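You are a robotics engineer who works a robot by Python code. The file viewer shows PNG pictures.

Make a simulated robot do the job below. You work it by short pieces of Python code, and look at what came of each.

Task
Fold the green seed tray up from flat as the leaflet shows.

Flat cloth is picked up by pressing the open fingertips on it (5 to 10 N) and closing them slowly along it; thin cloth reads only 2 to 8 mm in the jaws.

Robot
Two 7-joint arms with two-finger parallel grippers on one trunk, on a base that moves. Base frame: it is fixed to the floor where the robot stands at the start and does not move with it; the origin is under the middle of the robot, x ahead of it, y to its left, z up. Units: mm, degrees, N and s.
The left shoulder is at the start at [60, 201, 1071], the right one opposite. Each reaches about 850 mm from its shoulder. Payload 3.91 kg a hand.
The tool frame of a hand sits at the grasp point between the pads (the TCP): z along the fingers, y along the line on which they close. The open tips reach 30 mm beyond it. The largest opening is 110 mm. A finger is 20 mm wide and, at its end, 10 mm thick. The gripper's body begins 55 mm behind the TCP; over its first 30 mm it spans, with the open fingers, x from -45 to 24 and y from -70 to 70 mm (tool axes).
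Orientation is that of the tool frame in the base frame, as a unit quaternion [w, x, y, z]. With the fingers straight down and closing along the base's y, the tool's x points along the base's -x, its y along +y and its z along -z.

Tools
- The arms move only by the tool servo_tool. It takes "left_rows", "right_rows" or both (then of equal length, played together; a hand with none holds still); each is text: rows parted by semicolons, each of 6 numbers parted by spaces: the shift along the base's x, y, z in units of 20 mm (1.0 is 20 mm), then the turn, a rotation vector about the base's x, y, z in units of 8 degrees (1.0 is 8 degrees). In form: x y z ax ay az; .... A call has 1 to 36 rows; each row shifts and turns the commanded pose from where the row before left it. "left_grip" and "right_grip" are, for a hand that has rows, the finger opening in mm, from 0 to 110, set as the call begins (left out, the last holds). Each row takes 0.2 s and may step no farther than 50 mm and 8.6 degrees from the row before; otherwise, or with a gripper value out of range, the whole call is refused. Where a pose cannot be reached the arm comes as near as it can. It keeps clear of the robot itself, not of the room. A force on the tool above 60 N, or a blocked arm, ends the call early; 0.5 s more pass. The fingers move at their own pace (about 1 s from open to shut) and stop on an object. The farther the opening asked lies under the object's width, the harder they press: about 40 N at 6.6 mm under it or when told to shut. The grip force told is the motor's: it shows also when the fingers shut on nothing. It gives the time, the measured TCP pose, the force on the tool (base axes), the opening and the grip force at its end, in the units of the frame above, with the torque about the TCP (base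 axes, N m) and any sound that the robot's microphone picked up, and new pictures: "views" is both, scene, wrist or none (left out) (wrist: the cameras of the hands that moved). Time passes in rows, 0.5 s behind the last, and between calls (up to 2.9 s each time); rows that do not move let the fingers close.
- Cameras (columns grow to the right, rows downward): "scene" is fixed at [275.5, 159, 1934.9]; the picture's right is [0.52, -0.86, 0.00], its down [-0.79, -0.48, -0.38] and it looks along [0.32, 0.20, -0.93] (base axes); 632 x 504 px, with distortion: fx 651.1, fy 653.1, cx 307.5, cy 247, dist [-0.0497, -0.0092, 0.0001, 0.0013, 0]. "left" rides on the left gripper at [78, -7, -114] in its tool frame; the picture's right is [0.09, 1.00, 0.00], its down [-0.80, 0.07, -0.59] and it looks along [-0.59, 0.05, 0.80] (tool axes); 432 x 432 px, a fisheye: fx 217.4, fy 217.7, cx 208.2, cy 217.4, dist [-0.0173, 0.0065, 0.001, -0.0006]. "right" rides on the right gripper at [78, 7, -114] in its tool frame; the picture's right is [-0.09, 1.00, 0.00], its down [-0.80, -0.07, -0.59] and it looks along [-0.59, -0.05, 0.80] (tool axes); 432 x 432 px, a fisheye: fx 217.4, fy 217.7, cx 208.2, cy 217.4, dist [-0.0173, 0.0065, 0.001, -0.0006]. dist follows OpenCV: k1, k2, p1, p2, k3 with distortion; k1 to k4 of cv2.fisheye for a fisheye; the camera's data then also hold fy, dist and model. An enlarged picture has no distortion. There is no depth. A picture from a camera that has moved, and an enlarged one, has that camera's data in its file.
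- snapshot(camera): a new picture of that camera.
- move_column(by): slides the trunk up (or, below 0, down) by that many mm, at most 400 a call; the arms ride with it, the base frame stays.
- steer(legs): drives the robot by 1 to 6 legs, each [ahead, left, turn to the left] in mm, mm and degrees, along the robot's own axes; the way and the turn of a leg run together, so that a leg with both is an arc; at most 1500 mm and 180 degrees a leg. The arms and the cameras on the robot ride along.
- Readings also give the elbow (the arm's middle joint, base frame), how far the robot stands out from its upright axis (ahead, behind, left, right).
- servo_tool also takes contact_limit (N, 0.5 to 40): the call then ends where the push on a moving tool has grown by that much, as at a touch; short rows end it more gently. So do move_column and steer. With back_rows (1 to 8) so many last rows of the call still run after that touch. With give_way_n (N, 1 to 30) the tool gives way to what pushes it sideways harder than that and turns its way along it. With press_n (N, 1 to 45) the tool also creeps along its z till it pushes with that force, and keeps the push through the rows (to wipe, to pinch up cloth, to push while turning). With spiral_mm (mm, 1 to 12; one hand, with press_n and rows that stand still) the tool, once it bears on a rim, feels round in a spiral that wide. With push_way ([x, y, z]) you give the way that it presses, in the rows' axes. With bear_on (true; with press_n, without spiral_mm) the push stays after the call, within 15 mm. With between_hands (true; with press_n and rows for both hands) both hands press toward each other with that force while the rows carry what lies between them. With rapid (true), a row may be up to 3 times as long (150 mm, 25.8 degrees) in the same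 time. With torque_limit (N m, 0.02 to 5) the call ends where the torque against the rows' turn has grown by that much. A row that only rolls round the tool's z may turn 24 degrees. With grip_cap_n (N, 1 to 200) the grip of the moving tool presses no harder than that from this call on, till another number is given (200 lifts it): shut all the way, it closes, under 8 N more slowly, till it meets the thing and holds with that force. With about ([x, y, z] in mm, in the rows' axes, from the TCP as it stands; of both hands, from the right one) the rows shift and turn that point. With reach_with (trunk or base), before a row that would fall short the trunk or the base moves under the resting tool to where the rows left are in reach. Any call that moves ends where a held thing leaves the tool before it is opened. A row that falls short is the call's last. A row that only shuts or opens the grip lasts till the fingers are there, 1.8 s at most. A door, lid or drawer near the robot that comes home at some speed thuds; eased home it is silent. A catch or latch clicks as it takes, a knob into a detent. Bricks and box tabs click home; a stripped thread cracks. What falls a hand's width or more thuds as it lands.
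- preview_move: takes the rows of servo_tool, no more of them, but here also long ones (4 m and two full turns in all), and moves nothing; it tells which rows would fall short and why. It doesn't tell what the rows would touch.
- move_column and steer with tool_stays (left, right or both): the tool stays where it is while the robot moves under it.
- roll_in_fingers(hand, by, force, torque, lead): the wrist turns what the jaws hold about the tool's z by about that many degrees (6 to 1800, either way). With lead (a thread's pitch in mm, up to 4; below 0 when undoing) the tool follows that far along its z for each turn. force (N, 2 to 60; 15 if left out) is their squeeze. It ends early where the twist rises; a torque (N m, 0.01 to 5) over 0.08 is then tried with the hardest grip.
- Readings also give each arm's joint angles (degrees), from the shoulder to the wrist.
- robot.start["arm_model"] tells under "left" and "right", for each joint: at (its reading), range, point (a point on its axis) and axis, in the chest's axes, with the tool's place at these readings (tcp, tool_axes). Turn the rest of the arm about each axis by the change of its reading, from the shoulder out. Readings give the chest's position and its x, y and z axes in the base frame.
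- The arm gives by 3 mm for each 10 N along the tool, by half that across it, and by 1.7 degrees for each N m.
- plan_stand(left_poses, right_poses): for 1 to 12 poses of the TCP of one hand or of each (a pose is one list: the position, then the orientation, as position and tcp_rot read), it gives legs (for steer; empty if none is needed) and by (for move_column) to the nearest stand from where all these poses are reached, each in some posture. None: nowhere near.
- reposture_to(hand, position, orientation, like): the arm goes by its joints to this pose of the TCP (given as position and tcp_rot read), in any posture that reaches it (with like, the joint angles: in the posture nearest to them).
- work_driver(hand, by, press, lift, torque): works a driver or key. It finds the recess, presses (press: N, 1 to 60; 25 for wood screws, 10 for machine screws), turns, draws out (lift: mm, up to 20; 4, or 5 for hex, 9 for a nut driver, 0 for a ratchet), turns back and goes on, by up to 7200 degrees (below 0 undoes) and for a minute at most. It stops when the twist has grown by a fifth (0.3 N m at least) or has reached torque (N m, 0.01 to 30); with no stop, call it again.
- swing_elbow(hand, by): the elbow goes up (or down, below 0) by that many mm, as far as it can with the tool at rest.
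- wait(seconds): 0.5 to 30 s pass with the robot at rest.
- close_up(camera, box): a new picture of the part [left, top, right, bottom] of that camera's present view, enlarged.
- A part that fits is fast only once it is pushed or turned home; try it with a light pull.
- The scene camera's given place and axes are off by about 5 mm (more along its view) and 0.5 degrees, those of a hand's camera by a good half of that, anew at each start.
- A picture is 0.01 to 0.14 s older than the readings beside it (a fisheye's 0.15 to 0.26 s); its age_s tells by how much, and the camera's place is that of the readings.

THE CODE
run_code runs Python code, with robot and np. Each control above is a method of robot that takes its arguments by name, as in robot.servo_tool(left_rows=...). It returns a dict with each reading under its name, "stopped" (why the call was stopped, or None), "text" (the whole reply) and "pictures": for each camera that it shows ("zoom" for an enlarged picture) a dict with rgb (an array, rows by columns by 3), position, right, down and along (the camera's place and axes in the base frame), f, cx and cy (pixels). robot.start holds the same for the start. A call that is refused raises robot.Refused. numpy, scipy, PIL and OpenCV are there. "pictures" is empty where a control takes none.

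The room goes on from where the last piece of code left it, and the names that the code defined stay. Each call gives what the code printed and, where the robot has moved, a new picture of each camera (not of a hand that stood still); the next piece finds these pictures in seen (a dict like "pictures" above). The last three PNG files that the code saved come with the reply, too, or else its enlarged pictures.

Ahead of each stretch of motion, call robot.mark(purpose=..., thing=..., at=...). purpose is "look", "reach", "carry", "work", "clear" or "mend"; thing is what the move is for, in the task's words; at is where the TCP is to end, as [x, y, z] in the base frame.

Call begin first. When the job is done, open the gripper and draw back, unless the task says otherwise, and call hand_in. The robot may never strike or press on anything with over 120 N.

Request:
begin()

```text
The code runs in /workdir/runs/start0.
time: 0.0
left_position: [396.4, 259.0, 1098.5]
left_tcp_rot: [0.001, 0.0, 1.0, 0.0]
left_ft_force: [0.2, 0.0, -0.2]
left_ft_torque: [0.01, 0.0, 0.02]
left_gripper_width: 110.0
left_gripper_force: 0.1
left_joint angles: [-2.6, 11.3, 1.1, 98.1, -21.0, 74.1, 10.3]
left_elbow: [125.3, 312.3, 1381.2]
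right_position: [371.3, -50.0, 1195.8]
right_tcp_rot: [0.002, 0.0, 1.0, 0.0]
right_ft_force: [0.0, 0.2, 0.1]
right_ft_torque: [-0.02, -0.02, 0.0]
right_gripper_width: 109.9
right_gripper_force: 0.1
right_joint angles: [-39.9, 20.0, -4.3, 82.9, -14.2, 89.9, 37.5]
right_elbow: [147.3, -240.6, 1393.6]
trunk travel left (down, up): [-515.0, 75.0]
robot x, y, heading: [-2.1, -3.7, -0.2]
stands out: [441.0, 292.0, 378.0, 314.0]
chest position: [-20.0, 0.6, 1074.0]
chest axes: [[0.9998, 0.0, 0.0184], [0.0, 1.0, -0.0005], [-0.0184, 0.0005, 0.9998]]
at 0 s; pictures: scene, right, left
```

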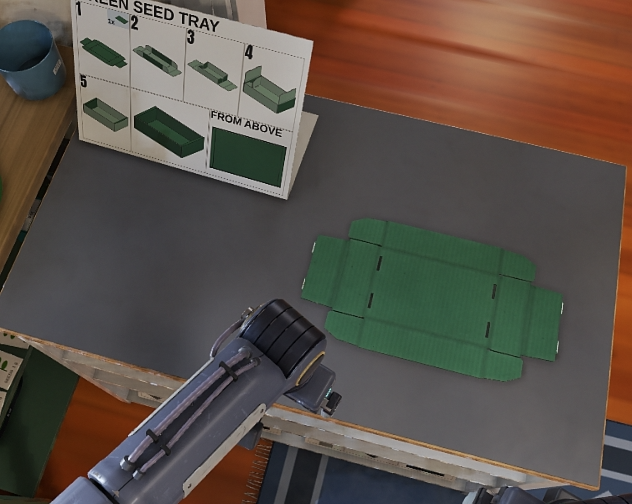

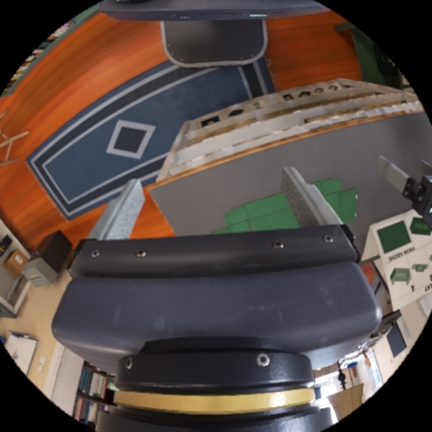

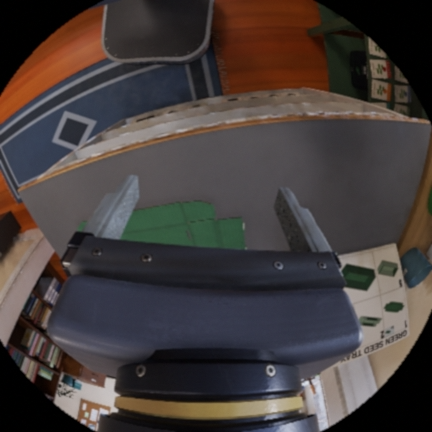

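```python
from PIL import Image
def save(p,name):
    Image.fromarray(np.asarray(p['rgb']).astype('uint8')).save(name)
r=robot.close_up(camera='scene',box=[60,0,320,210]); z1=r['pictures']['zoom']; save(z1,'leaf.png')
r=robot.close_up(camera='scene',box=[290,190,580,410]); z2=r['pictures']['zoom']; save(z2,'blank.png')
print({k:(v if k!='rgb' else v.shape) for k,v in z2.items()})
print(robot.start['arm_model'])
print(robot.start.keys())
```

```text
{'position': array([ 275.5,  159. , 1934.9]), 'right': array([ 0.5167, -0.8562,  0.    ]), 'down': array([-0.7922, -0.4781, -0.3793]), 'along': array([ 0.3248,  0.196 , -0.9253]), 'f': 1403.8, 'cx': 38.0, 'cy': 136.6, 'age_s': 0.041, 'rgb': (504, 632, 3)}
{'left': {'at': [-2.63, 11.29, 1.07, 98.11, -21.04, 74.07, 10.31], 'range': [[-129.0, 129.0], [-84.0, 118.0], [-147.0, 147.0], [2.0, 152.0], [-164.0, 164.0], [-115.0, 115.0], [-172.0, 172.0]], 'point': [[76.9, 145.8, -155.2], [79.7, 200.9, -4.0], [101.2, 234.1, 89.4], [151.5, 311.6, 307.2], [244.9, 294.4, 276.4], [443.5, 258.0, 211.1], [441.0, 258.1, 141.1]], 'axis': [[0.0173, 0.3425, 0.9394], [0.0396, 0.9385, -0.3429], [-0.2125, -0.3274, -0.9207], [0.0578, 0.9363, -0.3463], [-0.9357, 0.1718, 0.3081], [0.1789, 0.9839, -0.0051], [0.0356, -0.0013, 0.9994]], 'slides': [False, False, False, False, False, False, False], 'tcp': [436.1, 258.2, 6.2], 'tool_axes': [[-0.9994, 0.0, 0.0356], [0.0001, 1.0, 0.0013], [-0.0356, 0.0013, -0.9994]]}, 'right': {'at': [-39.87, 19.98, -4.27, 82.91, -14.17, 89.9, 37.47], 'range': [[-129.0, 129.0], [-84.0, 118.0], [-147.0, 147.0], [2.0, 152.0], [-164.0, 164.0], [-115.0, 115.0], [-172.0, 172.0]], 'point': [[76.9, -146.7, -155.3], [79.7, -201.9, -4.2], [108.1, -213.8, 92.5], [174.3, -241.4, 317.9], [253.5, -180.7, 315.0], [421.7, -51.6, 308.9], [419.3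, -51.6, 239.0]], 'axis': [[-0.0173, 0.3433, -0.9391], [-0.6362, 0.7208, 0.2753], [0.2799, -0.1169, 0.9529], [-0.5808, 0.7697, 0.265], [0.7931, 0.6084, -0.0287], [-0.6081, 0.7936, 0.021], [-0.0341, 0.0003, -0.9994]], 'slides': [False, False, False, False, False, False, False], 'tcp': [414.7, -51.5, 104.1], 'tool_axes': [[-0.9994, -0.0001, 0.0341], [0.0, 1.0, 0.0003], [-0.0341, 0.0003, -0.9994]]}}
dict_keys(['stopped', 'text', 'time', 'left_position', 'left_tcp_rot', 'left_ft_force', 'left_ft_torque', 'left_gripper_width', 'left_gripper_force', 'left_joint angles', 'left_elbow', 'right_position', 'right_tcp_rot', 'right_ft_force', 'right_ft_torque', 'right_gripper_width', 'right_gripper_force', 'right_joint angles', 'right_elbow', 'trunk travel left (down, up)', 'robot x, y, heading', 'stands out', 'chest position', 'chest axes', 'pictures', 'arm_model'])
at 0 s; pictures: leaf.png, blank.png
```

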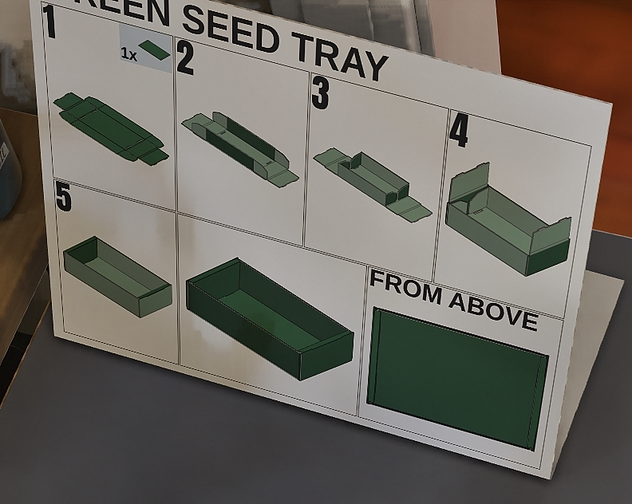

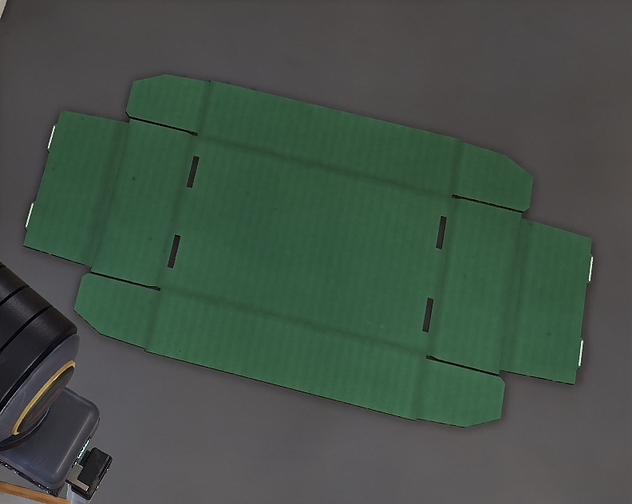

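```python
r=robot.close_up(camera='scene',box=[128,20,243,112]); save(r['pictures']['zoom'],'l1.png')
r=robot.close_up(camera='scene',box=[215,45,320,129]); save(r['pictures']['zoom'],'l2.png')
r=robot.close_up(camera='scene',box=[75,70,210,178]); save(r['pictures']['zoom'],'l3.png')
```

```text
at 0 s; pictures: l1.png, l2.png, l3.png
```

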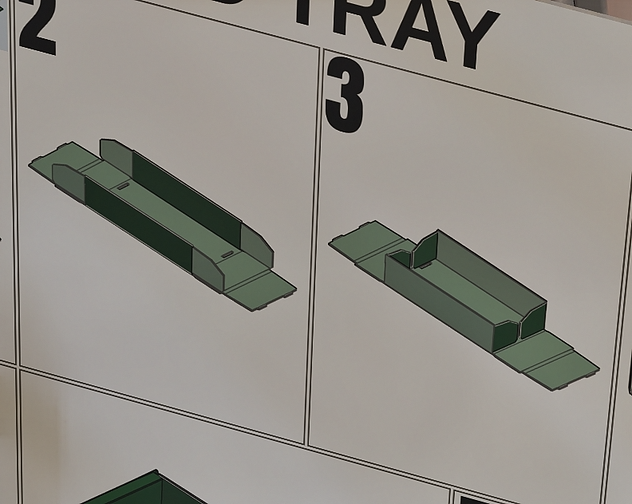

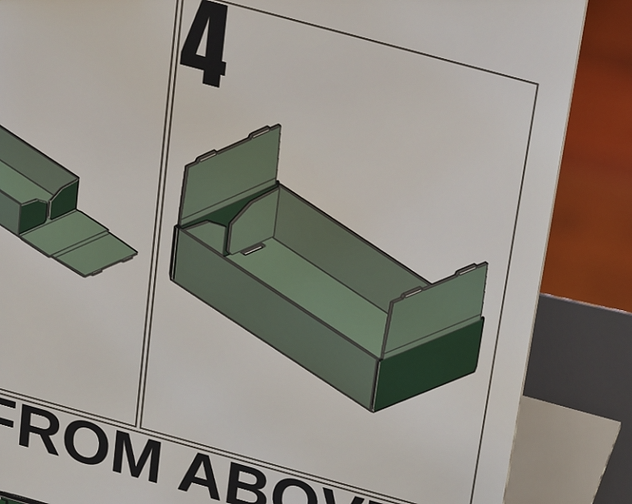

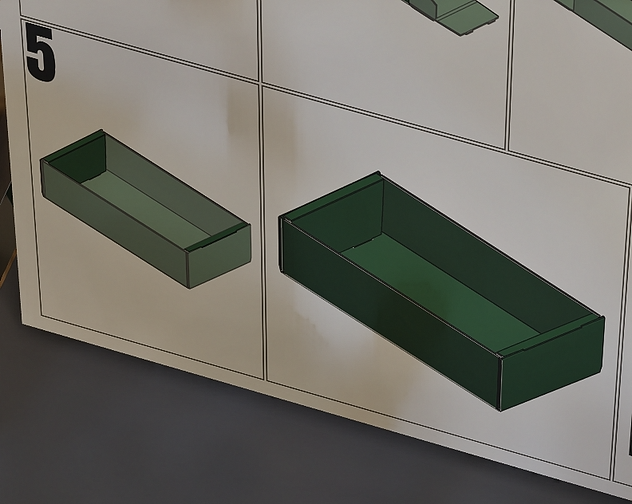

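```python
r=robot.close_up(camera='scene',box=[285,210,445,350]); zl=r['pictures']['zoom']; save(zl,'b1.png')
r=robot.close_up(camera='scene',box=[430,240,590,390]); zr=r['pictures']['zoom']; save(zr,'b2.png')
for z in (zl,zr): print({k:(v if k!='rgb' else v.shape) for k,v in z.items()})
for k,p in robot.start['pictures'].items(): print(k,{k:(v if k!='rgb' else v.shape) for k,v in p.items()})
```

```text
{'position': array([ 275.5,  159. , 1934.9]), 'right': array([ 0.5167, -0.8562,  0.    ]), 'down': array([-0.7922, -0.4781, -0.3793]), 'along': array([ 0.3248,  0.196 , -0.9253]), 'f': 2346.6, 'cx': 108.3, 'cy': 133.1, 'age_s': 0.041, 'rgb': (504, 632, 3)}
{'position': array([ 275.5,  159. , 1934.9]), 'right': array([ 0.5167, -0.8562,  0.    ]), 'down': array([-0.7922, -0.4781, -0.3793]), 'along': array([ 0.3248,  0.196 , -0.9253]), 'f': 2170.7, 'cx': -364.5, 'cy': 23.4, 'age_s': 0.041, 'rgb': (504, 632, 3)}
scene {'position': array([ 275.5,  159. , 1934.9]), 'right': array([ 0.5167, -0.8562,  0.    ]), 'down': array([-0.7922, -0.4781, -0.3793]), 'along': array([ 0.3248,  0.196 , -0.9253]), 'f': 651.1, 'cx': 307.5, 'cy': 247.0, 'fy': 653.1, 'dist': array([-0.0497, -0.0092,  0.0001,  0.0013,  0.    ]), 'model': 'radial', 'age_s': 0.041, 'rgb': (504, 632, 3)}
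right {'position': array([ 292.8,  -43.7, 1307.8]), 'right': array([8.85e-02, 9.96e-01, 3.00e-04]), 'down': array([ 0.7993, -0.0712,  0.5968]), 'along': array([ 0.5945, -0.0526, -0.8024]), 'f': 217.4, 'cx': 208.2, 'cy': 217.4, 'fy': 217.7, 'dist': array([-0.0173,  0.0065,  0.001 , -0.0006]), 'model': 'fisheye', 'age_s': 0.224, 'rgb': (432, 432, 3)}
left {'position': array([ 317.8,  252. , 1212.3]), 'right': array([-8.92e-02,  9.96e-01, -9.00e-04]), 'down': array([0.8002, 0.0722, 0.5954]), 'along': array([ 0.5931,  0.0524, -0.8035]), 'f': 217.4, 'cx': 208.2, 'cy': 217.4, 'fy': 217.7, 'dist': array([-0.0173,  0.0065,  0.001 , -0.0006]), 'model': 'fisheye', 'age_s': 0.244, 'rgb': (432, 432, 3)}
at 0 s; pictures: b1.png, b2.png
```

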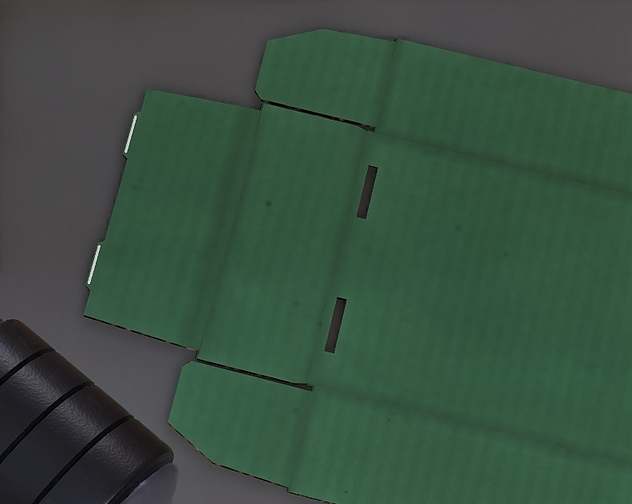

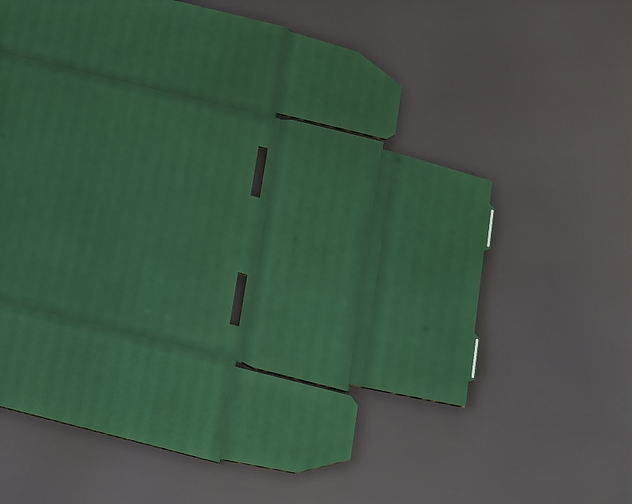

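```python
r=robot.close_up(camera='left',box=[115,150,275,290]); hl=r['pictures']['zoom']; save(hl,'h1.png')
r=robot.close_up(camera='right',box=[200,130,380,280]); hr=r['pictures']['zoom']; save(hr,'h2.png')
for z in (hl,hr): print({k:(v if k!='rgb' else v.shape) for k,v in z.items()})
```

```text
{'position': array([ 317.8,  252. , 1212.3]), 'right': array([-8.92e-02,  9.96e-01, -9.00e-04]), 'down': array([0.8002, 0.0722, 0.5954]), 'along': array([ 0.5931,  0.0524, -0.8035]), 'f': 533.2, 'cx': 255.1, 'cy': 208.1, 'age_s': 0.244, 'rgb': (432, 432, 3)}
{'position': array([ 292.8,  -43.7, 1307.8]), 'right': array([8.85e-02, 9.96e-01, 3.00e-04]), 'down': array([ 0.7993, -0.0712,  0.5968]), 'along': array([ 0.5945, -0.0526, -0.8024]), 'f': 375.3, 'cx': 14.7, 'cy': 248.9, 'age_s': 0.224, 'rgb': (432, 432, 3)}
at 0 s; pictures: h1.png, h2.png
```

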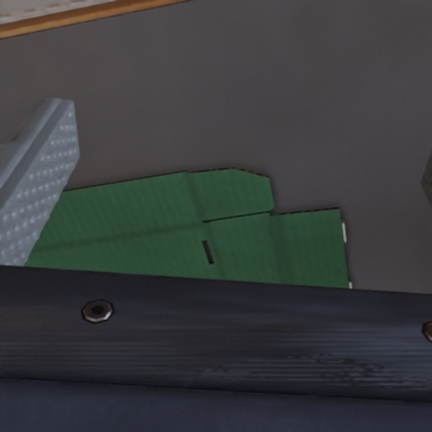

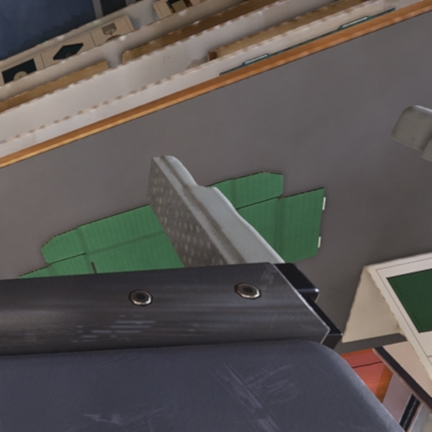

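```python
import cv2
np.set_printoptions(precision=1,suppress=True,linewidth=150)
def ray(p,uv):
    u,v=uv
    if 'model' in p:
        K=np.array([[p['f'],0,p['cx']],[0,p['fy'],p['cy']],[0,0,1.]])
        pt=np.array([[[u,v]]],float)
        if p['model']=='fisheye': x,y=cv2.fisheye.undistortPoints(pt,K,np.array(p['dist'],float))[0,0]
        else: x,y=cv2.undistortPoints(pt,K,np.array(p['dist'],float))[0,0]
    else: x,y=(u-p['cx'])/p['f'],(v-p['cy'])/p['f']
    d=x*p['right']+y*p['down']+p['along']
    return np.array(p['position'],float),d/np.linalg.norm(d)
def tri(*obs):
    A=np.zeros((3,3));b=np.zeros(3);rs=[]
    for p,uv in obs:
        o,d=ray(p,uv);M=np.eye(3)-np.outer(d,d);A+=M;b+=M@o;rs.append((o,M))
    X=np.linalg.solve(A,b)
    return X,np.array([np.linalg.norm(M@(X-o)) for o,M in rs])
def onz(p,uv,z):
    o,d=ray(p,uv);return o+d*(z-o[2])/d[2]
def proj(p,X):
    X=np.atleast_2d(np.array(X,float))-p['position']
    C=np.stack([X@p['right'],X@p['down'],X@p['along']],1)
    if 'model' in p:
        K=np.array([[p['f'],0,p['cx']],[0,p['fy'],p['cy']],[0,0,1.]])
        if p['model']=='fisheye':
            r=np.hypot(C[:,0],C[:,1]);th=np.arctan2(r,C[:,2]);k=p['dist']
            td=th*(1+k[0]*th**2+k[1]*th**4+k[2]*th**6+k[3]*th**8)
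            return np.stack([p['f']*td*C[:,0]/r+p['cx'],p['fy']*td*C[:,1]/r+p['cy']],1)
        return cv2.projectPoints(C,np.zeros(3),np.zeros(3),K,np.array(p['dist'],float))[0][:,0]
    return np.stack([p['f']*C[:,0]/C[:,2]+p['cx'],p['f']*C[:,1]/C[:,2]+p['cy']],1)
print(tri((zl,(84,315)),(hl,(340,209)),(hr,(324,188))))
print(tri((zl,(95,263)),(hl,(344,232)),(hr,(324,203))))
print(tri((zl,(131,133)),(hr,(319.5,242))))
print(tri((zl,(336,325)),(hl,(208,252))))
print(tri((zl,(167,421)),(hl,(269,178)),(hr,(283,175))))
print(tri((zr,(351,461)),(hr,(41,249))))
S=robot.start['pictures']
print(tri((S['scene'],(598,487)),(S['right'],(150,188)),(S['left'],(20,189))))
```

```text
(array([564.9, 345.2, 862.7]), array([2.3, 4.9, 5.1]))
(array([589.3, 354. , 862.3]), array([2.8, 4.9, 5.4]))
(array([659.4, 379.5, 852.9]), array([2., 2.]))
(array([620.4, 239.9, 870.5]), array([1.3, 1.3]))
(array([540.3, 284.5, 862.9]), array([2.3, 4.7, 4.9]))
(array([637.2, -36.2, 850.3]), array([2.7, 2.7]))
(array([ 541. , -216.8,  841.9]), array([5.2, 7.7, 2.7]))
at 0 s; pictures: none, as the robot has not moved
```

```python
Z0=858
slots=[onz(zl,(367.5,192),Z0),onz(zl,(336,325),Z0),onz(zr,(259,172),Z0),onz(zr,(238.5,299),Z0)]
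print(np.array(slots))
C0=np.mean(slots,0)
u=(slots[0]+slots[1]-slots[2]-slots[3]);u/=np.linalg.norm(u)
print(C0,u*100,np.degrees(np.arctan2(u[1],u[0])))
def rect(p,C,ang,z,ext=(260,160),s=2.0,grid=True):
    # image right = -u (u = to the left), image up = +v (away)
    u=np.array([np.cos(np.radians(ang)),np.sin(np.radians(ang)),0]);v=np.array([u[1],-u[0],0])
    a=np.arange(-ext[0],ext[0],1/s);b=np.arange(-ext[1],ext[1],1/s)
    A,B=np.meshgrid(a,b)
    P=np.array([C[0],C[1],z])-A[...,None]*u-B[...,None]*v
    uv=proj(p,P.reshape(-1,3)).reshape(A.shape+(2,)).astype('float32')
    return cv2.remap(np.asarray(p['rgb']).astype('uint8'),uv[...,0],uv[...,1],cv2.INTER_CUBIC)
ang0=np.degrees(np.arctan2(u[1],u[0]))
im=rect(z2,C0,ang0,Z0,s=2.5,ext=(240,140))
Image.fromarray(np.clip(im*1.8,0,255).astype('uint8')).save('rect.png')
v=np.array([u[1],-u[0],0])
def loc(P): return np.array([-(P-C0)@u,(P-C0)@v])
for n,p,uv in [('inner corner',zl,(147,90)),('inner corner',zl,(84,315)),('tab',zl,(131,133)),('tab',zl,(95,263)),('slit end',zl,(375,130)),('slit end',zl,(312,389)),('ear tip',zl,(255,92)),('ear tip',zl,(267,41)),('ear top',zl,(321,29)),('wall top',zl,(397,39)),('wall top',zl,(288,490)),('ear tip',zl,(167,421)),('ear tip',zl,(182,367)),('ear top',zl,(215,463)),('outer top',zl,(197,358)),('outer top',zl,(262,103)),('slot',zl,(370,166)),('slot',zl,(365,218)),
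 ('inner corner',zr,(492,180)),('inner corner',zr,(465,406)),('tab',zr,(490.5,228)),('slit end',zr,(276,116)),('slit end',zr,(236,364)),('wall top',zr,(291,28)),('wall top',zr,(220,461)),('ear tip',zr,(401,86)),('ear tip',zr,(395,133)),('ear tip',zr,(358,403)),('ear tip',zr,(351,461)),('outer top',zr,(349,391)),('outer top',zr,(383,142))]:
    print(n,loc(onz(p,uv,Z0)))
for uv in [(598,487),(626,166),(0,327),(308,95),(288,199),(79,139),(318,114)]:
    P=onz(S['scene'],uv,Z0-3);print(uv,P,loc(P))
```

```text
[[692.5 262.  858. ]
 [624.8 242.1 858. ]
 [749.8  65.4 858. ]
 [682.3  45.6 858. ]]
[687.4 153.8 858. ] [-28.  96.   0.] 106.28843622151318
inner corner [-220.7   60.4]
inner corner [-220.6  -61.4]
tab [-222.6   35.9]
tab [-222.3  -34.5]
slit end [-105.9   68.4]
slit end [-106.4  -69.2]
ear tip [-168.3   73.2]
ear tip [-169.   101.9]
ear top [-144.1  115.4]
wall top [-105.8  119.8]
wall top [-106.3 -119.7]
ear tip [-169.1 -102. ]
ear tip [-168.7  -74.5]
ear top [-142.3 -115.9]
outer top [-162.9  -68.3]
outer top [-163.5   68.2]
slot [-104.2   49. ]
slot [-100.7   21.7]
inner corner [220.3  61.9]
inner corner [220.4 -60.8]
tab [222.4  35.5]
slit end [106.3  68.3]
slit end [106.4 -68.9]
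wall top [106.7 120.2]
wall top [ 106.3 -119.4]
ear tip [167.9 102.1]
ear tip [168.2  74.9]
ear tip [168.5 -73. ]
ear tip [ 169.  -102.8]
outer top [163.3 -68.1]
outer top [162.7  68.3]
(598, 487) [ 541.6 -216.4  855. ] [ 314.4 -243.7]
(626, 166) [1112.2  -47.4  855. ] [312.2 351.4]
(0, 327) [251.9 766.4 855. ] [-710.2 -246.1]
(308, 95) [933.7 555.2 855. ] [-316.2  349.1]
(288, 199) [717.8 468.  855. ] [-293.1  117.4]
(79, 139) [618.7 884.5 855. ] [-720.6  139. ]
(318, 114) [905.7 515.3 855. ] [-285.8  311. ]
at 0 s; pictures: rect.png
```

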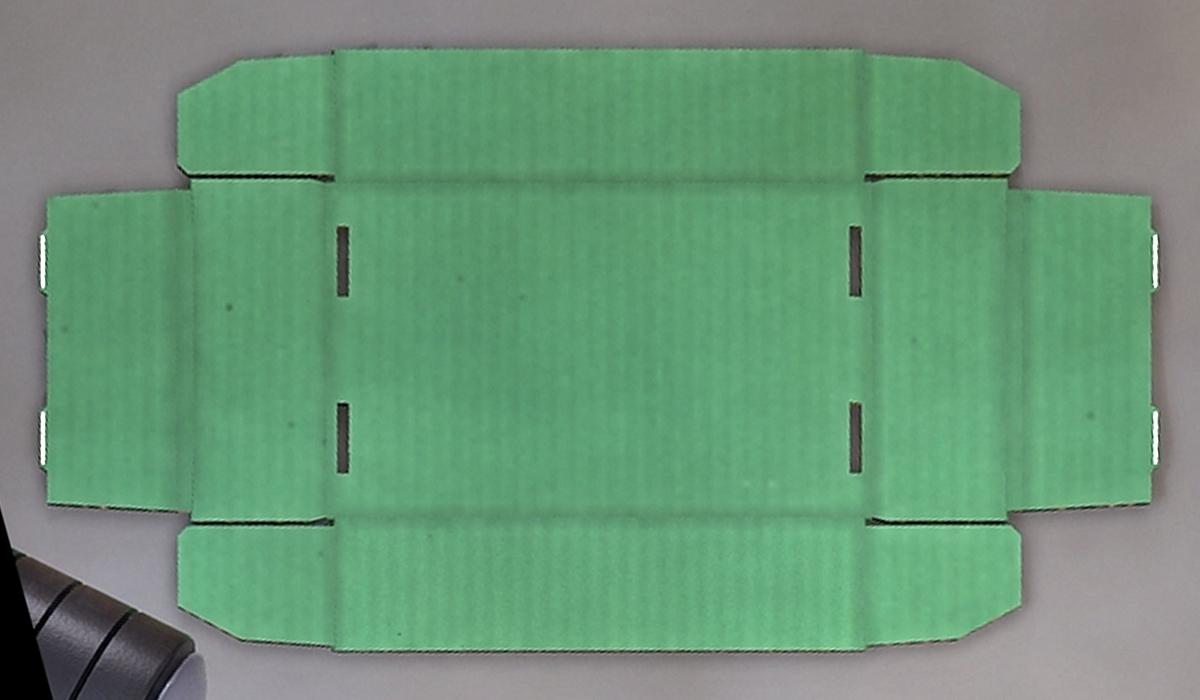

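```python
def zoom(cam,box,name,gain=1.0):
    p=robot.close_up(camera=cam,box=[int(round(x)) for x in box])['pictures']['zoom']
    Image.fromarray(np.clip(np.asarray(p['rgb'])*gain,0,255).astype('uint8')).resize((int(p['rgb'].shape[1]*1.6),int(p['rgb'].shape[0]*1.6)),Image.BICUBIC).save(name) if False else Image.fromarray(np.clip(np.asarray(p['rgb'])*float(gain),0,255).astype('uint8')).save(name)
    return p
f1=zoom('right',[360,140,432,230],'f1.png',1.3)
f2=zoom('left',[60,160,160,260],'f2.png',1.6)
f3=zoom('scene',[470,320,570,400],'f3.png',1.8)
for z in (0,150,300): print(onz(S['right'],(215,66),z),onz(S['left'],(160,63),z))
print(tri((S['right'],(262,58)),(S['left'],(204,54))),tri((S['right'],(170,60)),(S['left'],(108,55))))
```

```text
[216.7   1.6   0. ] [234.2 -10.    0. ]
[225.4  -3.6 150. ] [244.5  22.4 150. ]
[234.1  -8.8 300. ] [254.9  54.8 300. ]
(array([195.4, 222.9, 203.1]), array([4.3, 4.3])) (array([ 181.2, -212.8,  214.6]), array([9., 9.]))
at 0 s; pictures: f1.png, f2.png, f3.png
```

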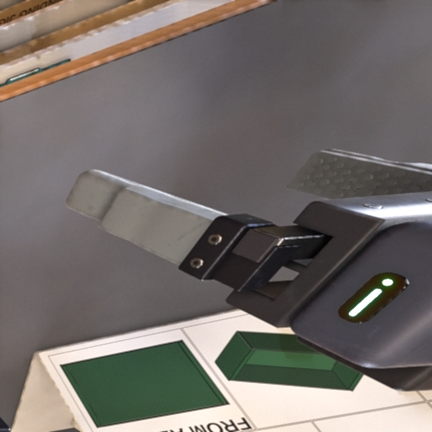

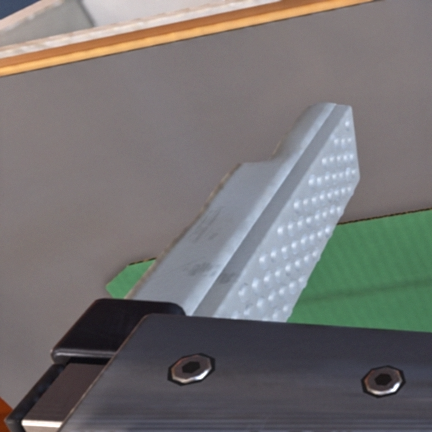

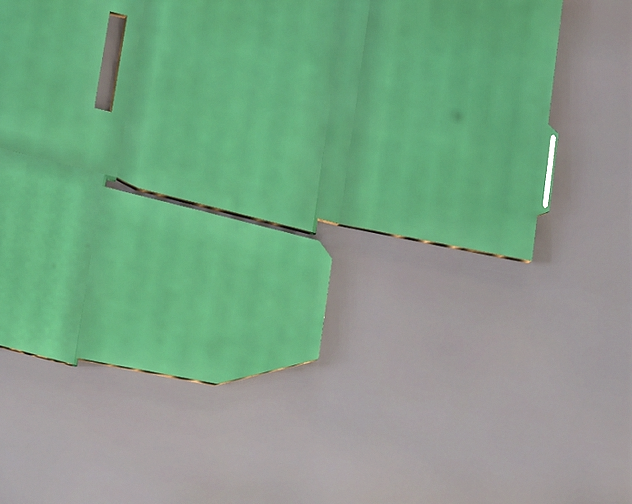

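```python
from scipy.spatial.transform import Rotation as Rot, Slerp
print(loc(onz(S['right'],(187,121),0)),loc(onz(S['left'],(306,88),0)),loc(onz(S['scene'],(400,480),0)))
F=dict(C=np.array([C0[0],C0[1],855.]),ang=ang0-90)
def RF(): 
    t=np.radians(F['ang']);return np.array([[np.sin(t),np.cos(t),0],[-np.cos(t),np.sin(t),0],[0,0,1.]])  # columns: a (right), b (away), up
def W(p): return F['C']+RF()@np.array(p,float)
def Lc(P): return RF().T@(np.array(P,float)-F['C'])
def ori(yaw,lean_a=0,lean_b=0):
    # tray frame. yaw: direction of tool x (camera side), 0=+a, 90=+b. lean_*: the wrist leans toward +a / +b
    t=np.radians(yaw);x=np.array([np.cos(t),np.sin(t),0]);z=np.array([0,0,-1.]);M=np.stack([x,np.cross(z,x),z],1)
    return Rot.from_rotvec(np.radians([-lean_b,lean_a,0])).as_matrix()@M
def quat(M): q=Rot.from_matrix(M).as_quat();return [float(q[3]),float(q[0]),float(q[1]),float(q[2])]
def mat(q): return Rot.from_quat([q[1],q[2],q[3],q[0]]).as_matrix()
def pose(p,M): return [float(x) for x in W(p)]+quat(RF()@M)
Lp=[pose([-40,0,30],ori(180,-25)),pose([-200,0,30],ori(-90)),pose([-140,90,50],ori(180)),pose([-100,0,60],ori(-90))]
Rp=[pose([40,95,30],ori(0)),pose([40,-95,30],ori(0)),pose([200,0,30],ori(-90)),pose([140,90,50],ori(0)),pose([40,0,30],ori(0,25))]
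print(robot.plan_stand(left_poses=Lp,right_poses=Rp))
```

```text
[ 289.9 -241. ] [-734.7 -223.9] [ 109.4 -244.6]
{'stopped': None, 'text': 'legs: None\nby: None', 'legs': None, 'by': None, 'pictures': {}}
at 0 s; pictures: scene
```

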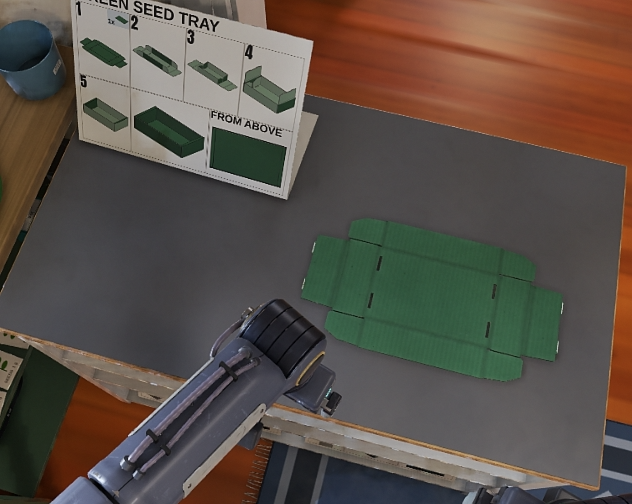

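```python
for p in Lp: print('L',np.array(p[:3]),robot.plan_stand(left_poses=[p])['text'].replace('\n',' '))
for p in Rp: print('R',np.array(p[:3]),robot.plan_stand(right_poses=[p])['text'].replace('\n',' '))
from scipy.optimize import least_squares
AM=robot.start['arm_model']
def fk(h,q):
    m=AM[h];R=np.eye(3);t=np.zeros(3);pts=[]
    for i in range(7):
        p=np.array(m['point'][i]);ax=np.array(m['axis'][i]);pts.append(R@p+t)
        Ri=Rot.from_rotvec(ax/np.linalg.norm(ax)*np.radians(q[i]-m['at'][i])).as_matrix()
        t=t+R@(p-Ri@p);R=R@Ri
    return R@np.array(m['tcp'])+t,R@np.array(m['tool_axes']).T,np.array(pts)
RC=Rot.from_rotvec([0,-0.037,0]).as_matrix();PC=np.array([-39,1,1076.])
def ik(h,p,M,D,dz=0,q0=None):
    T=np.array([[0,1,0],[-1,0,0],[0,0,1.]])
    P=RC.T@(T@np.array(p,float)+[D,0,855-dz]-PC);Mt=RC.T@T@M
    q0=np.array(AM[h]['at'] if q0 is None else q0,float);rg=np.array(AM[h]['range'])
    def f(q):
        a,b,_=fk(h,q);return np.r_[a-P,300*Rot.from_matrix(b@Mt.T).as_rotvec(),0.02*(q-q0)*[1,1,1,1,1,1,.1]]
    s=least_squares(f,q0,bounds=(rg[:,0],rg[:,1]));return s.x,np.linalg.norm(s.fun[:6])
for D in (530,580):
  for h,p,M in [('left',[-40,0,30],ori(180,-25)),('left',[-200,0,30],ori(-90)),('left',[-140,90,50],ori(180)),('right',[40,95,30],ori(0)),('right',[40,-95,30],ori(0)),('right',[200,0,30],ori(-90)),('right',[200,0,30],ori(-90,45))]:
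    print(D,h,p,*ik(h,p,M,D))
```

```text
L [676.1 192.2 885. ] legs: [[75.0, 0.0, 0.0]] by: 0.0
L [631.3 345.8 885. ] legs: [[75.0, 0.0, 0.0]] by: 0.0
L [734.5 313.4 905. ] legs: [[150.0, 0.0, 0.0], [0.0, 0.0, -15.0]] by: 0.0
L [659.3 249.8 915. ] legs: [[150.0, 0.0, 0.0]] by: 0.0
R [789.8 142.  885. ] legs: [[75.0, 75.0, 0.0], [0.0, 0.0, 60.0]] by: 0.0
R [607.4  88.7 885. ] legs: [[75.0, 75.0, 0.0]] by: 0.0
R [743.4 -38.2 885. ] legs: [[150.0, 0.0, 0.0], [0.0, 0.0, 15.0]] by: 0.0
R [813.   44.6 905. ] legs: [[150.0, 0.0, 0.0], [0.0, 0.0, 60.0]] by: 0.0
R [698.6 115.4 885. ] legs: [[150.0, 0.0, 0.0], [0.0, 0.0, 15.0]] by: 0.0
530 left [-40, 0, 30] [  0.2  56.7  12.8  80.9  -8.2  43.8 -76.7] 0.004555222052358623
530 left [-200, 0, 30] [ -0.4  50.2   0.1  82.4 -26.   51.7  17.7] 0.0037530640940449493
530 left [-140, 90, 50] [ -5.9  64.8   1.5  52.3 -22.9  68.1 -73.6] 0.013281805090731957
530 right [40, 95, 30] [-17.   74.7  -6.9  42.3 -13.2  69.9 -69.7] 0.013279124442730933
530 right [40, -95, 30] [-26.5  50.3  -7.1  98.2 -19.2  42.  -52.8] 0.0072750696970389096
530 right [200, 0, 30] [ -8.8  51.  -13.5  82.4 -12.7  49.3   8.8] 0.005174471878484479
530 right [200, 0, 30] [ 15.   53.9  -4.2  76.1  30.5  62.6 -34.5] 0.006554498360088194
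580 left [-40, 0, 30] [ -0.6  63.1  12.3  66.3  -7.5  51.8 -78.7] 0.006992901051815126
580 left [-200, 0, 30] [ -0.3  57.2   0.2  67.9 -23.8  58.5  13.8] 0.006692128497108834
580 left [-140, 90, 50] [ -5.8  77.4   1.1  26.1 -21.1  80.5 -79.5] 0.04083138658011004
580 right [40, 95, 30] [-13.6  93.6  -4.9   2.  -14.3  89.9 -75.5] 3.855404144025052
580 right [40, -95, 30] [-23.9  55.   -7.4  86.8 -17.   47.6 -58. ] 0.005509616806994507
580 right [200, 0, 30] [ -6.7  57.7 -12.2  67.9 -11.8  56.7   6.9] 0.004435055318630482
580 right [200, 0, 30] [ 16.1  61.    0.3  61.1  25.4  68.  -27.1] 0.006743079927743758
at 0 s; pictures: scene
```

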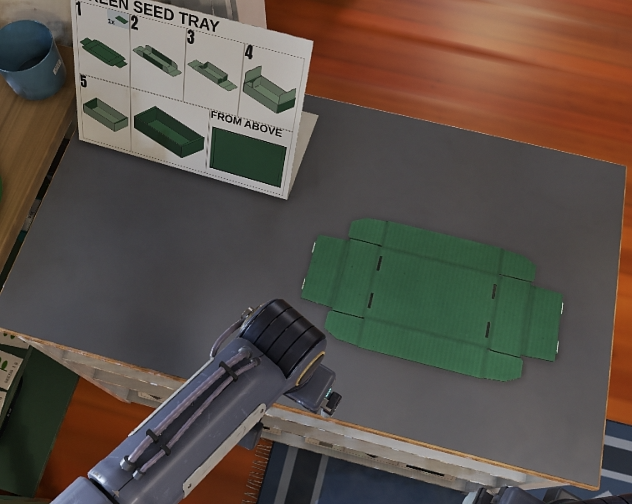

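```python
tgt=W([0,-530,0])[:2]; cur=np.array(robot.start['robot x, y, heading'])
th=F['ang']-cur[2]; d=tgt-cur[:2]
t=np.radians(cur[2]+th/2); k=np.radians(th/2)/np.sin(np.radians(th/2))
leg=[float(k*(np.cos(t)*d[0]+np.sin(t)*d[1])),float(k*(-np.sin(t)*d[0]+np.cos(t)*d[1])),float(th)]
print(tgt,leg)
robot.mark(purpose='reach',thing='green seed tray',at=[float(x) for x in W([-259,-134,243])])
r=robot.steer(legs=[leg]); print(r['text'])
print({k:(v if k!='rgb' else v.shape) for k,v in r['pictures']['scene'].items()})
```

```text
[178.6   5.1] [180.80809108114454, -16.60333669555328, 16.48843622151318]
time: 1.9
left_position: [488.6, 370.2, 1096.2]
left_tcp_rot: [0.001, -0.144, 0.99, 0.0]
left_ft_force: [0.1, 0.2, -0.4]
left_ft_torque: [0.02, 0.01, 0.01]
left_gripper_width: 110.0
left_gripper_force: 0.1
left_joint angles: [-2.6, 11.3, 1.0, 98.4, -21.1, 73.7, 10.3]
left_elbow: [214.5, 346.4, 1383.4]
right_position: [552.6, 64.7, 1194.0]
right_tcp_rot: [0.002, -0.143, 0.99, -0.001]
right_ft_force: [-0.3, -0.5, -0.2]
right_ft_torque: [-0.02, -0.02, 0.05]
right_gripper_width: 109.9
right_gripper_force: 0.0
right_joint angles: [-39.8, 19.9, -4.4, 83.1, -14.2, 89.7, 37.3]
right_elbow: [388.6, -179.9, 1394.2]
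trunk travel left (down, up): [-515.0, 75.0]
robot x, y, heading: [180.0, 13.1, 16.2]
stands out: [441.0, 291.0, 378.0, 314.0]
chest position: [162.5, 4.9, 1074.1]
chest axes: [[0.9586, 0.284, 0.018], [-0.2841, 0.9588, -0.0005], [-0.0174, -0.0047, 0.9998]]
{'position': array([ 275.5,  159. , 1934.9]), 'right': array([ 0.5, -0.9,  0. ]), 'down': array([-0.8, -0.5, -0.4]), 'along': array([ 0.3,  0.2, -0.9]), 'f': 651.1, 'cx': 307.5, 'cy': 247.0, 'fy': 653.1, 'dist': array([-0., -0.,  0.,  0.,  0.]), 'model': 'radial', 'age_s': 0.036, 'rgb': (504, 632, 3)}
at 2 s; pictures: scene, right, left
```

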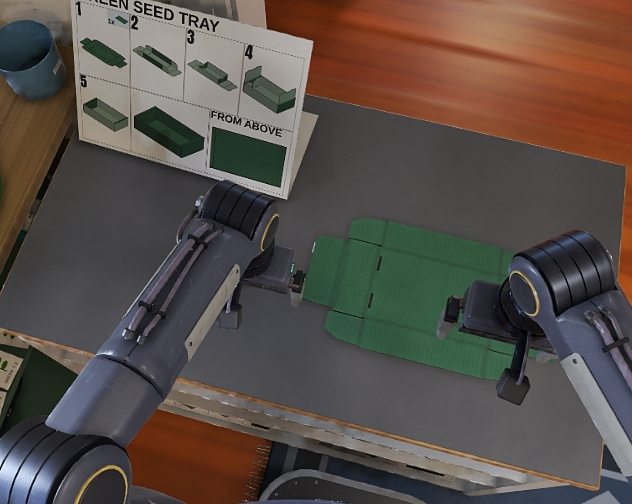

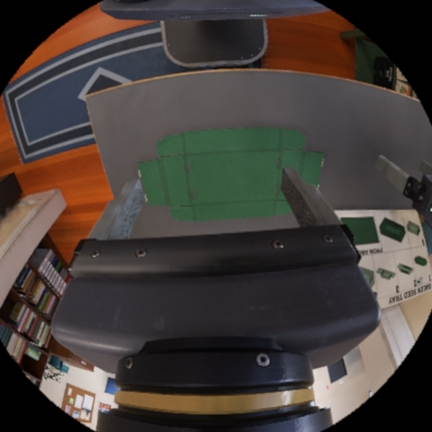

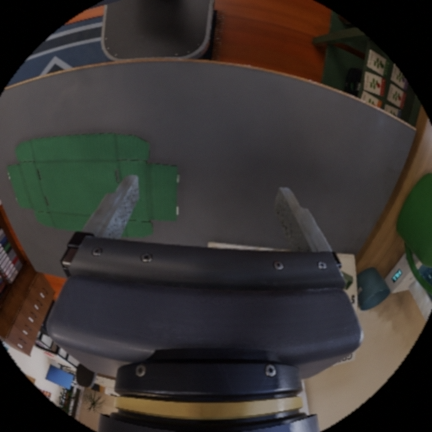

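```python
last=r
hr2=zoom('right',[130,90,335,260],'h1.png',1.5)
hl2=zoom('left',[70,115,200,245],'h2.png',2.2)
print(Lc(r['left_position']),Lc(r['right_position']))
```

```text
[-263.5 -130.1  241.2] [  47.7 -154.3  339. ]
at 2 s; pictures: h1.png, h2.png
```

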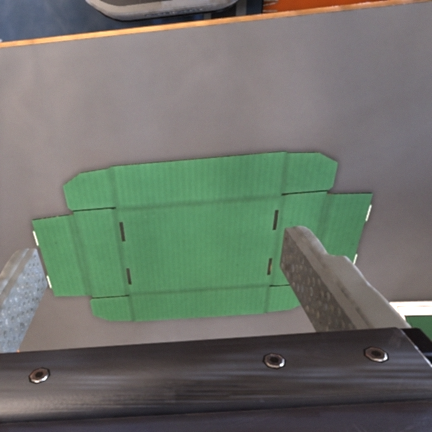

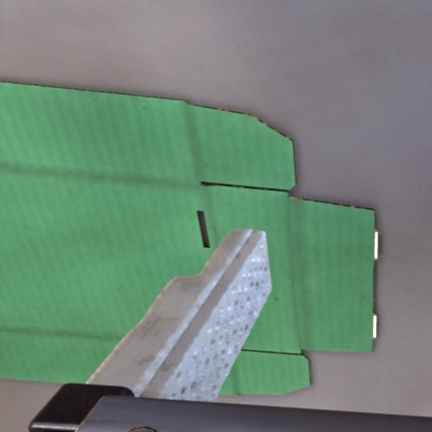

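```python
obs={'slot LN':[(zl,(336,325)),(hr2,(275.5,220)),(hl2,(203,229))],
'slot LF':[(zl,(367.5,192)),(hr2,(269.5,266))],
'slot RN':[(zr,(238.5,299)),(hr2,(122.5,231.5))],
'slot RF':[(zr,(259,172)),(hr2,(129.5,276))],
'tab LN':[(zl,(95,263)),(hr2,(368.5,213)),(hl2,(376,245.5))],
'tab LF':[(zl,(131,133)),(hl2,(374.5,326))],
'tab RN':[(zr,(475,358)),(hr2,(35.5,238.5))],
'tab RF':[(zr,(490.5,228)),(hr2,(49,282))],
'wall LN':[(zl,(288,490)),(hr2,(286,152)),(hl2,(187,101))],
'wall RN':[(zr,(220,461)),(hr2,(110,167))]}
for k,o in obs.items():
    X,e=tri(*o);print(k,Lc(X),e,[Lc(onz(p,uv,858))[:2] for p,uv in o])
```

```text
slot LN [-101.8  -37.4    7.2] [1.  3.2 2.5] [array([-102.4,  -35.3]), array([-102.1,  -39.1]), array([-99.2, -32.5])]
slot LF [-103.3   36.4   -5. ] [2.2 2.2] [array([-102.4,   35.3]), array([-101.5,   29.5])]
slot RN [105.  -29.8 -17.8] [2.2 2.2] [array([102.5, -35.2]), array([100.5, -40.3])]
slot RF [104.8  42.7 -18.7] [2.2 2.2] [array([102.3,  35.2]), array([99.9, 29. ])]
tab LN [-219.9  -36.9    8.5] [1.9 3.7 3.2] [array([-222.3,  -34.5]), array([-221.2,  -38.5]), array([-218. ,  -30.7])]
tab LF [-220.1   29.2   17.6] [1.4 1.4] [array([-222.6,   35.9]), array([-217.4,   38.5])]
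tab RN [238.  -19.7 -44.1] [0.6 0.6] [array([222.5, -35. ]), array([219.7, -40.3])]
tab RF [233.8  49.8 -32.8] [0.1 0.1] [array([222.4,  35.5]), array([219.5,  29. ])]
wall LN [-105.4 -119.5    3.5] [0.9 3.  3.2] [array([-106.3, -119.7]), array([-104.7, -122.4]), array([-104.5, -116.2])]
wall RN [  98.2 -131.2   42.6] [1.7 1.7] [array([ 106.3, -119.4]), array([ 104. , -123.4])]
at 2 s; pictures: none, as the robot has not moved
```

```python
from scipy.interpolate import PchipInterpolator
F['C']=W([0,1,-6])   # table plane guess: 849
def cur(h): return Lc(last[h+'_position']),RF().T@mat(last[h+'_tcp_rot'])
def curve(start,wps,v=30,w=6.5):
    P=np.array([start[0]]+[np.array(x[0],float) for x in wps]);Ms=[start[1]]
    for x in wps: Ms.append(x[1] if x[1] is not None else Ms[-1])
    R=Rot.from_matrix(np.array(Ms))
    d=[max(np.linalg.norm(P[i+1]-P[i])/v,np.degrees((R[i+1]*R[i].inv()).magnitude())/w,1e-3) for i in range(len(P)-1)]
    s=np.r_[0,np.cumsum(d)]
    return PchipInterpolator(s,P),Slerp(s,R),s[-1]
def sample(c,n,ease=True):
    t=np.linspace(0,1,n+1)
    if ease and n>=5:
        wgt=np.ones(n);wgt[0]=wgt[-1]=0.5;t=np.r_[0,np.cumsum(wgt)]/wgt.sum()
    t=np.clip(t*c[2],0,c[2])
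    return c[0](t),c[1](t)
def torows(P,R):
    out=[]
    for i in range(len(P)-1):
        d=RF()@(P[i+1]-P[i])/20;a=RF()@np.degrees((R[i+1]*R[i].inv()).as_rotvec())/8
        out.append(' '.join('%.4f'%x for x in np.r_[d,a]))
    return '; '.join(out)
def show(r=None):
    r=r or last
    print('t',r['time'],'stopped:',r['stopped'],{k:v for k,v in r.items() if 'sound' in k})
    for h in ('left','right'):
        M=RF().T@mat(r[h+'_tcp_rot'])
        print(' ',h,Lc(r[h+'_position']),'yaw %.1f'%np.degrees(np.arctan2(M[1,0],M[0,0])),'lean',np.degrees(np.arcsin(-M[:2,2])),'F',RF().T@np.array(r[h+'_ft_force']),'T',[round(float(x),2) for x in RF().T@np.array(r[h+'_ft_torque'])],'w',r[h+'_gripper_width'],r[h+'_gripper_force'])
    known=('time','left_','right_','trunk','robot x','stands','chest')
    for l in r['text'].split('\n'):
        if not l.startswith(known): print('  >',l)
def go(left=None,right=None,v=30,w=6.5,n=None,hold=0,preview=False,ease=True,starts={},**kw):
    global last
    cs={h:curve(starts.get(h) or cur(h),x,v,w) for h,x in (('left',left),('right',right)) if x is not None}
    N=n or int(np.ceil(max(c[2] for c in cs.values())))
    if n is None and ease and N>=4: N+=1
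    args={h+'_rows':torows(*sample(c,N,ease))+'; 0 0 0 0 0 0'*hold for h,c in cs.items()}
    if preview:
        print(N,robot.preview_move(**args)['text']);return
    last=robot.servo_tool(**args,**kw);show();return last
def mark(p,thing,at): robot.mark(purpose=p,thing=thing,at=[float(x) for x in W(at)])
ML=ori(180,-25);MRn=ori(0,0,-4)
Lw=[([-55,0,65],ML)];Rw=[([50,-92,65],MRn)]
go(Lw,Rw,preview=True)
```

```text
16 every row is in reach
at 2 s; pictures: scene
```

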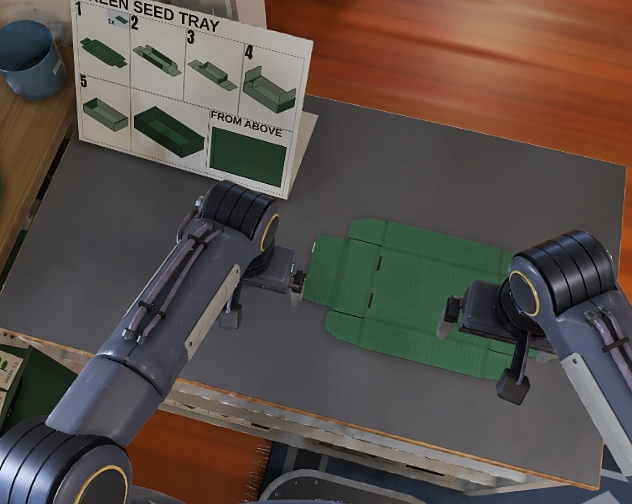

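```python
for aL,aR in ((-40,40),(-35,30)):
    go([([aL,0,65],ML),([aL,0,35],ML)],[([aR,-92,65],MRn),([aR,-85,30],MRn),([aR,-10,65],MRn)],preview=True)
    go([([aL,0,65],ML),([aL,0,35],ML)],[([aR,-92,65],MRn),([aR,-80,30],MRn)],preview=True)
    go([([aL,0,65],ML),([aL,0,35],ML)],[([aR,-92,65],MRn),([aR,95,30],ori(0,0,4))],preview=True)
```

```text
19 every row is in reach
17 every row is in reach
22 every row is in reach
19 every row is in reach
17 every row is in reach
22 every row is in reach
at 2 s; pictures: scene
```

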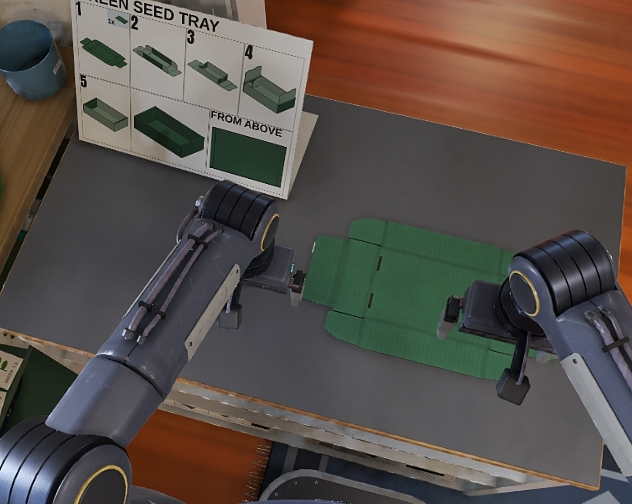

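```python
mark('reach','green seed tray (floor and near long wall)',[45,-92,62])
go([([-48,0,62],ML)],[([45,-92,62],MRn)],left_grip=30,right_grip=80)
```

```text
t 6.2 stopped: None {}
  left [-48.2   1.2  61.5] yaw -179.8 lean [-25.   -0.3] F [ 0.   0.8 -0.1] T [-0.02, -0.04, 0.0] w 29.9 0.0
  right [ 45.1 -89.4  59.9] yaw 0.1 lean [-0.1 -3.9] F [-0.5  0.1 -0.4] T [-0.02, 0.01, -0.03] w 79.7 0.0
  > left joints allow a turn about the tool's z of: [130.0, -290.0]
  > right joints allow a turn about the tool's z of: [290.0, -150.0]
at 6 s; pictures: scene, right, left
```

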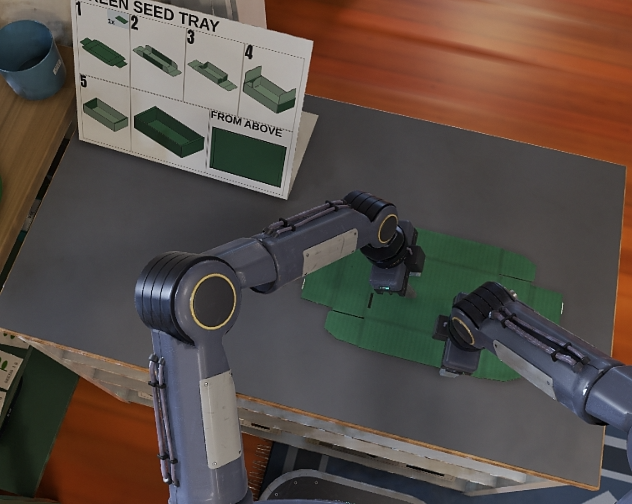

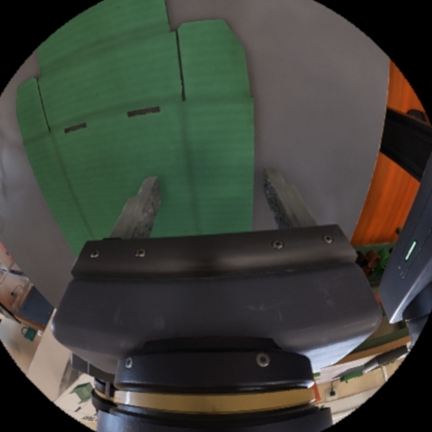

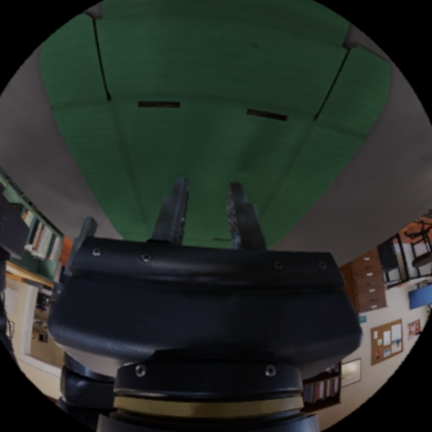

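```python
def big(p,name,box=None,s=3,gain=1.5,pts=None,lines=None):
    im=np.clip(np.asarray(p['rgb'])*float(gain),0,255).astype('uint8')
    box=box or [0,0,im.shape[1],im.shape[0]]
    im=cv2.resize(im[box[1]:box[3],box[0]:box[2]],None,fx=s,fy=s,interpolation=cv2.INTER_CUBIC)
    cv=lambda X:(proj(p,[W(x) for x in X])-box[:2]+0.5)*s-0.5
    if lines is not None:
        for A,B in lines:
            uv=cv(np.linspace(A,B,12));cv2.polylines(im,[np.round(uv*16).astype('int32')],False,(255,60,60),1,cv2.LINE_AA,4)
    if pts is not None:
        for q in cv(pts): cv2.circle(im,tuple(np.round(q).astype(int).tolist()),3,(255,255,0),1)
    Image.fromarray(im).save(name)
def flat(h=3):
    L=[]
    for sa in (1,-1):
        for sb in (1,-1):
            o=[(0,119.8),(106.3,119.8),(106.3,118),(143,115.7),(168.6,102.2),(168.6,73.5),(165,70),(106.3,70),(112,68.3),(163,68.3),(163,65),(220.5,61.2),(220.5,48),(223.5,46),(223.5,24),(220.5,22),(220.5,0)]
            s=[(100.2,21.2),(104.6,21.2),(104.6,49.3),(100.2,49.3),(100.2,21.2)]
            for c in (o,s):
                L+=[([sa*x[0],sb*x[1],h],[sa*y[0],sb*y[1],h]) for x,y in zip(c[:-1],c[1:])]
    return L
pR0,pL0=seen['right'],seen['left']
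big(pR0,'h1.png',[0,0,400,260],3,1.5,lines=flat());big(pL0,'h2.png',[20,0,420,260],3,2.2,lines=flat())
```

```text
at 6 s; pictures: h1.png, h2.png
```

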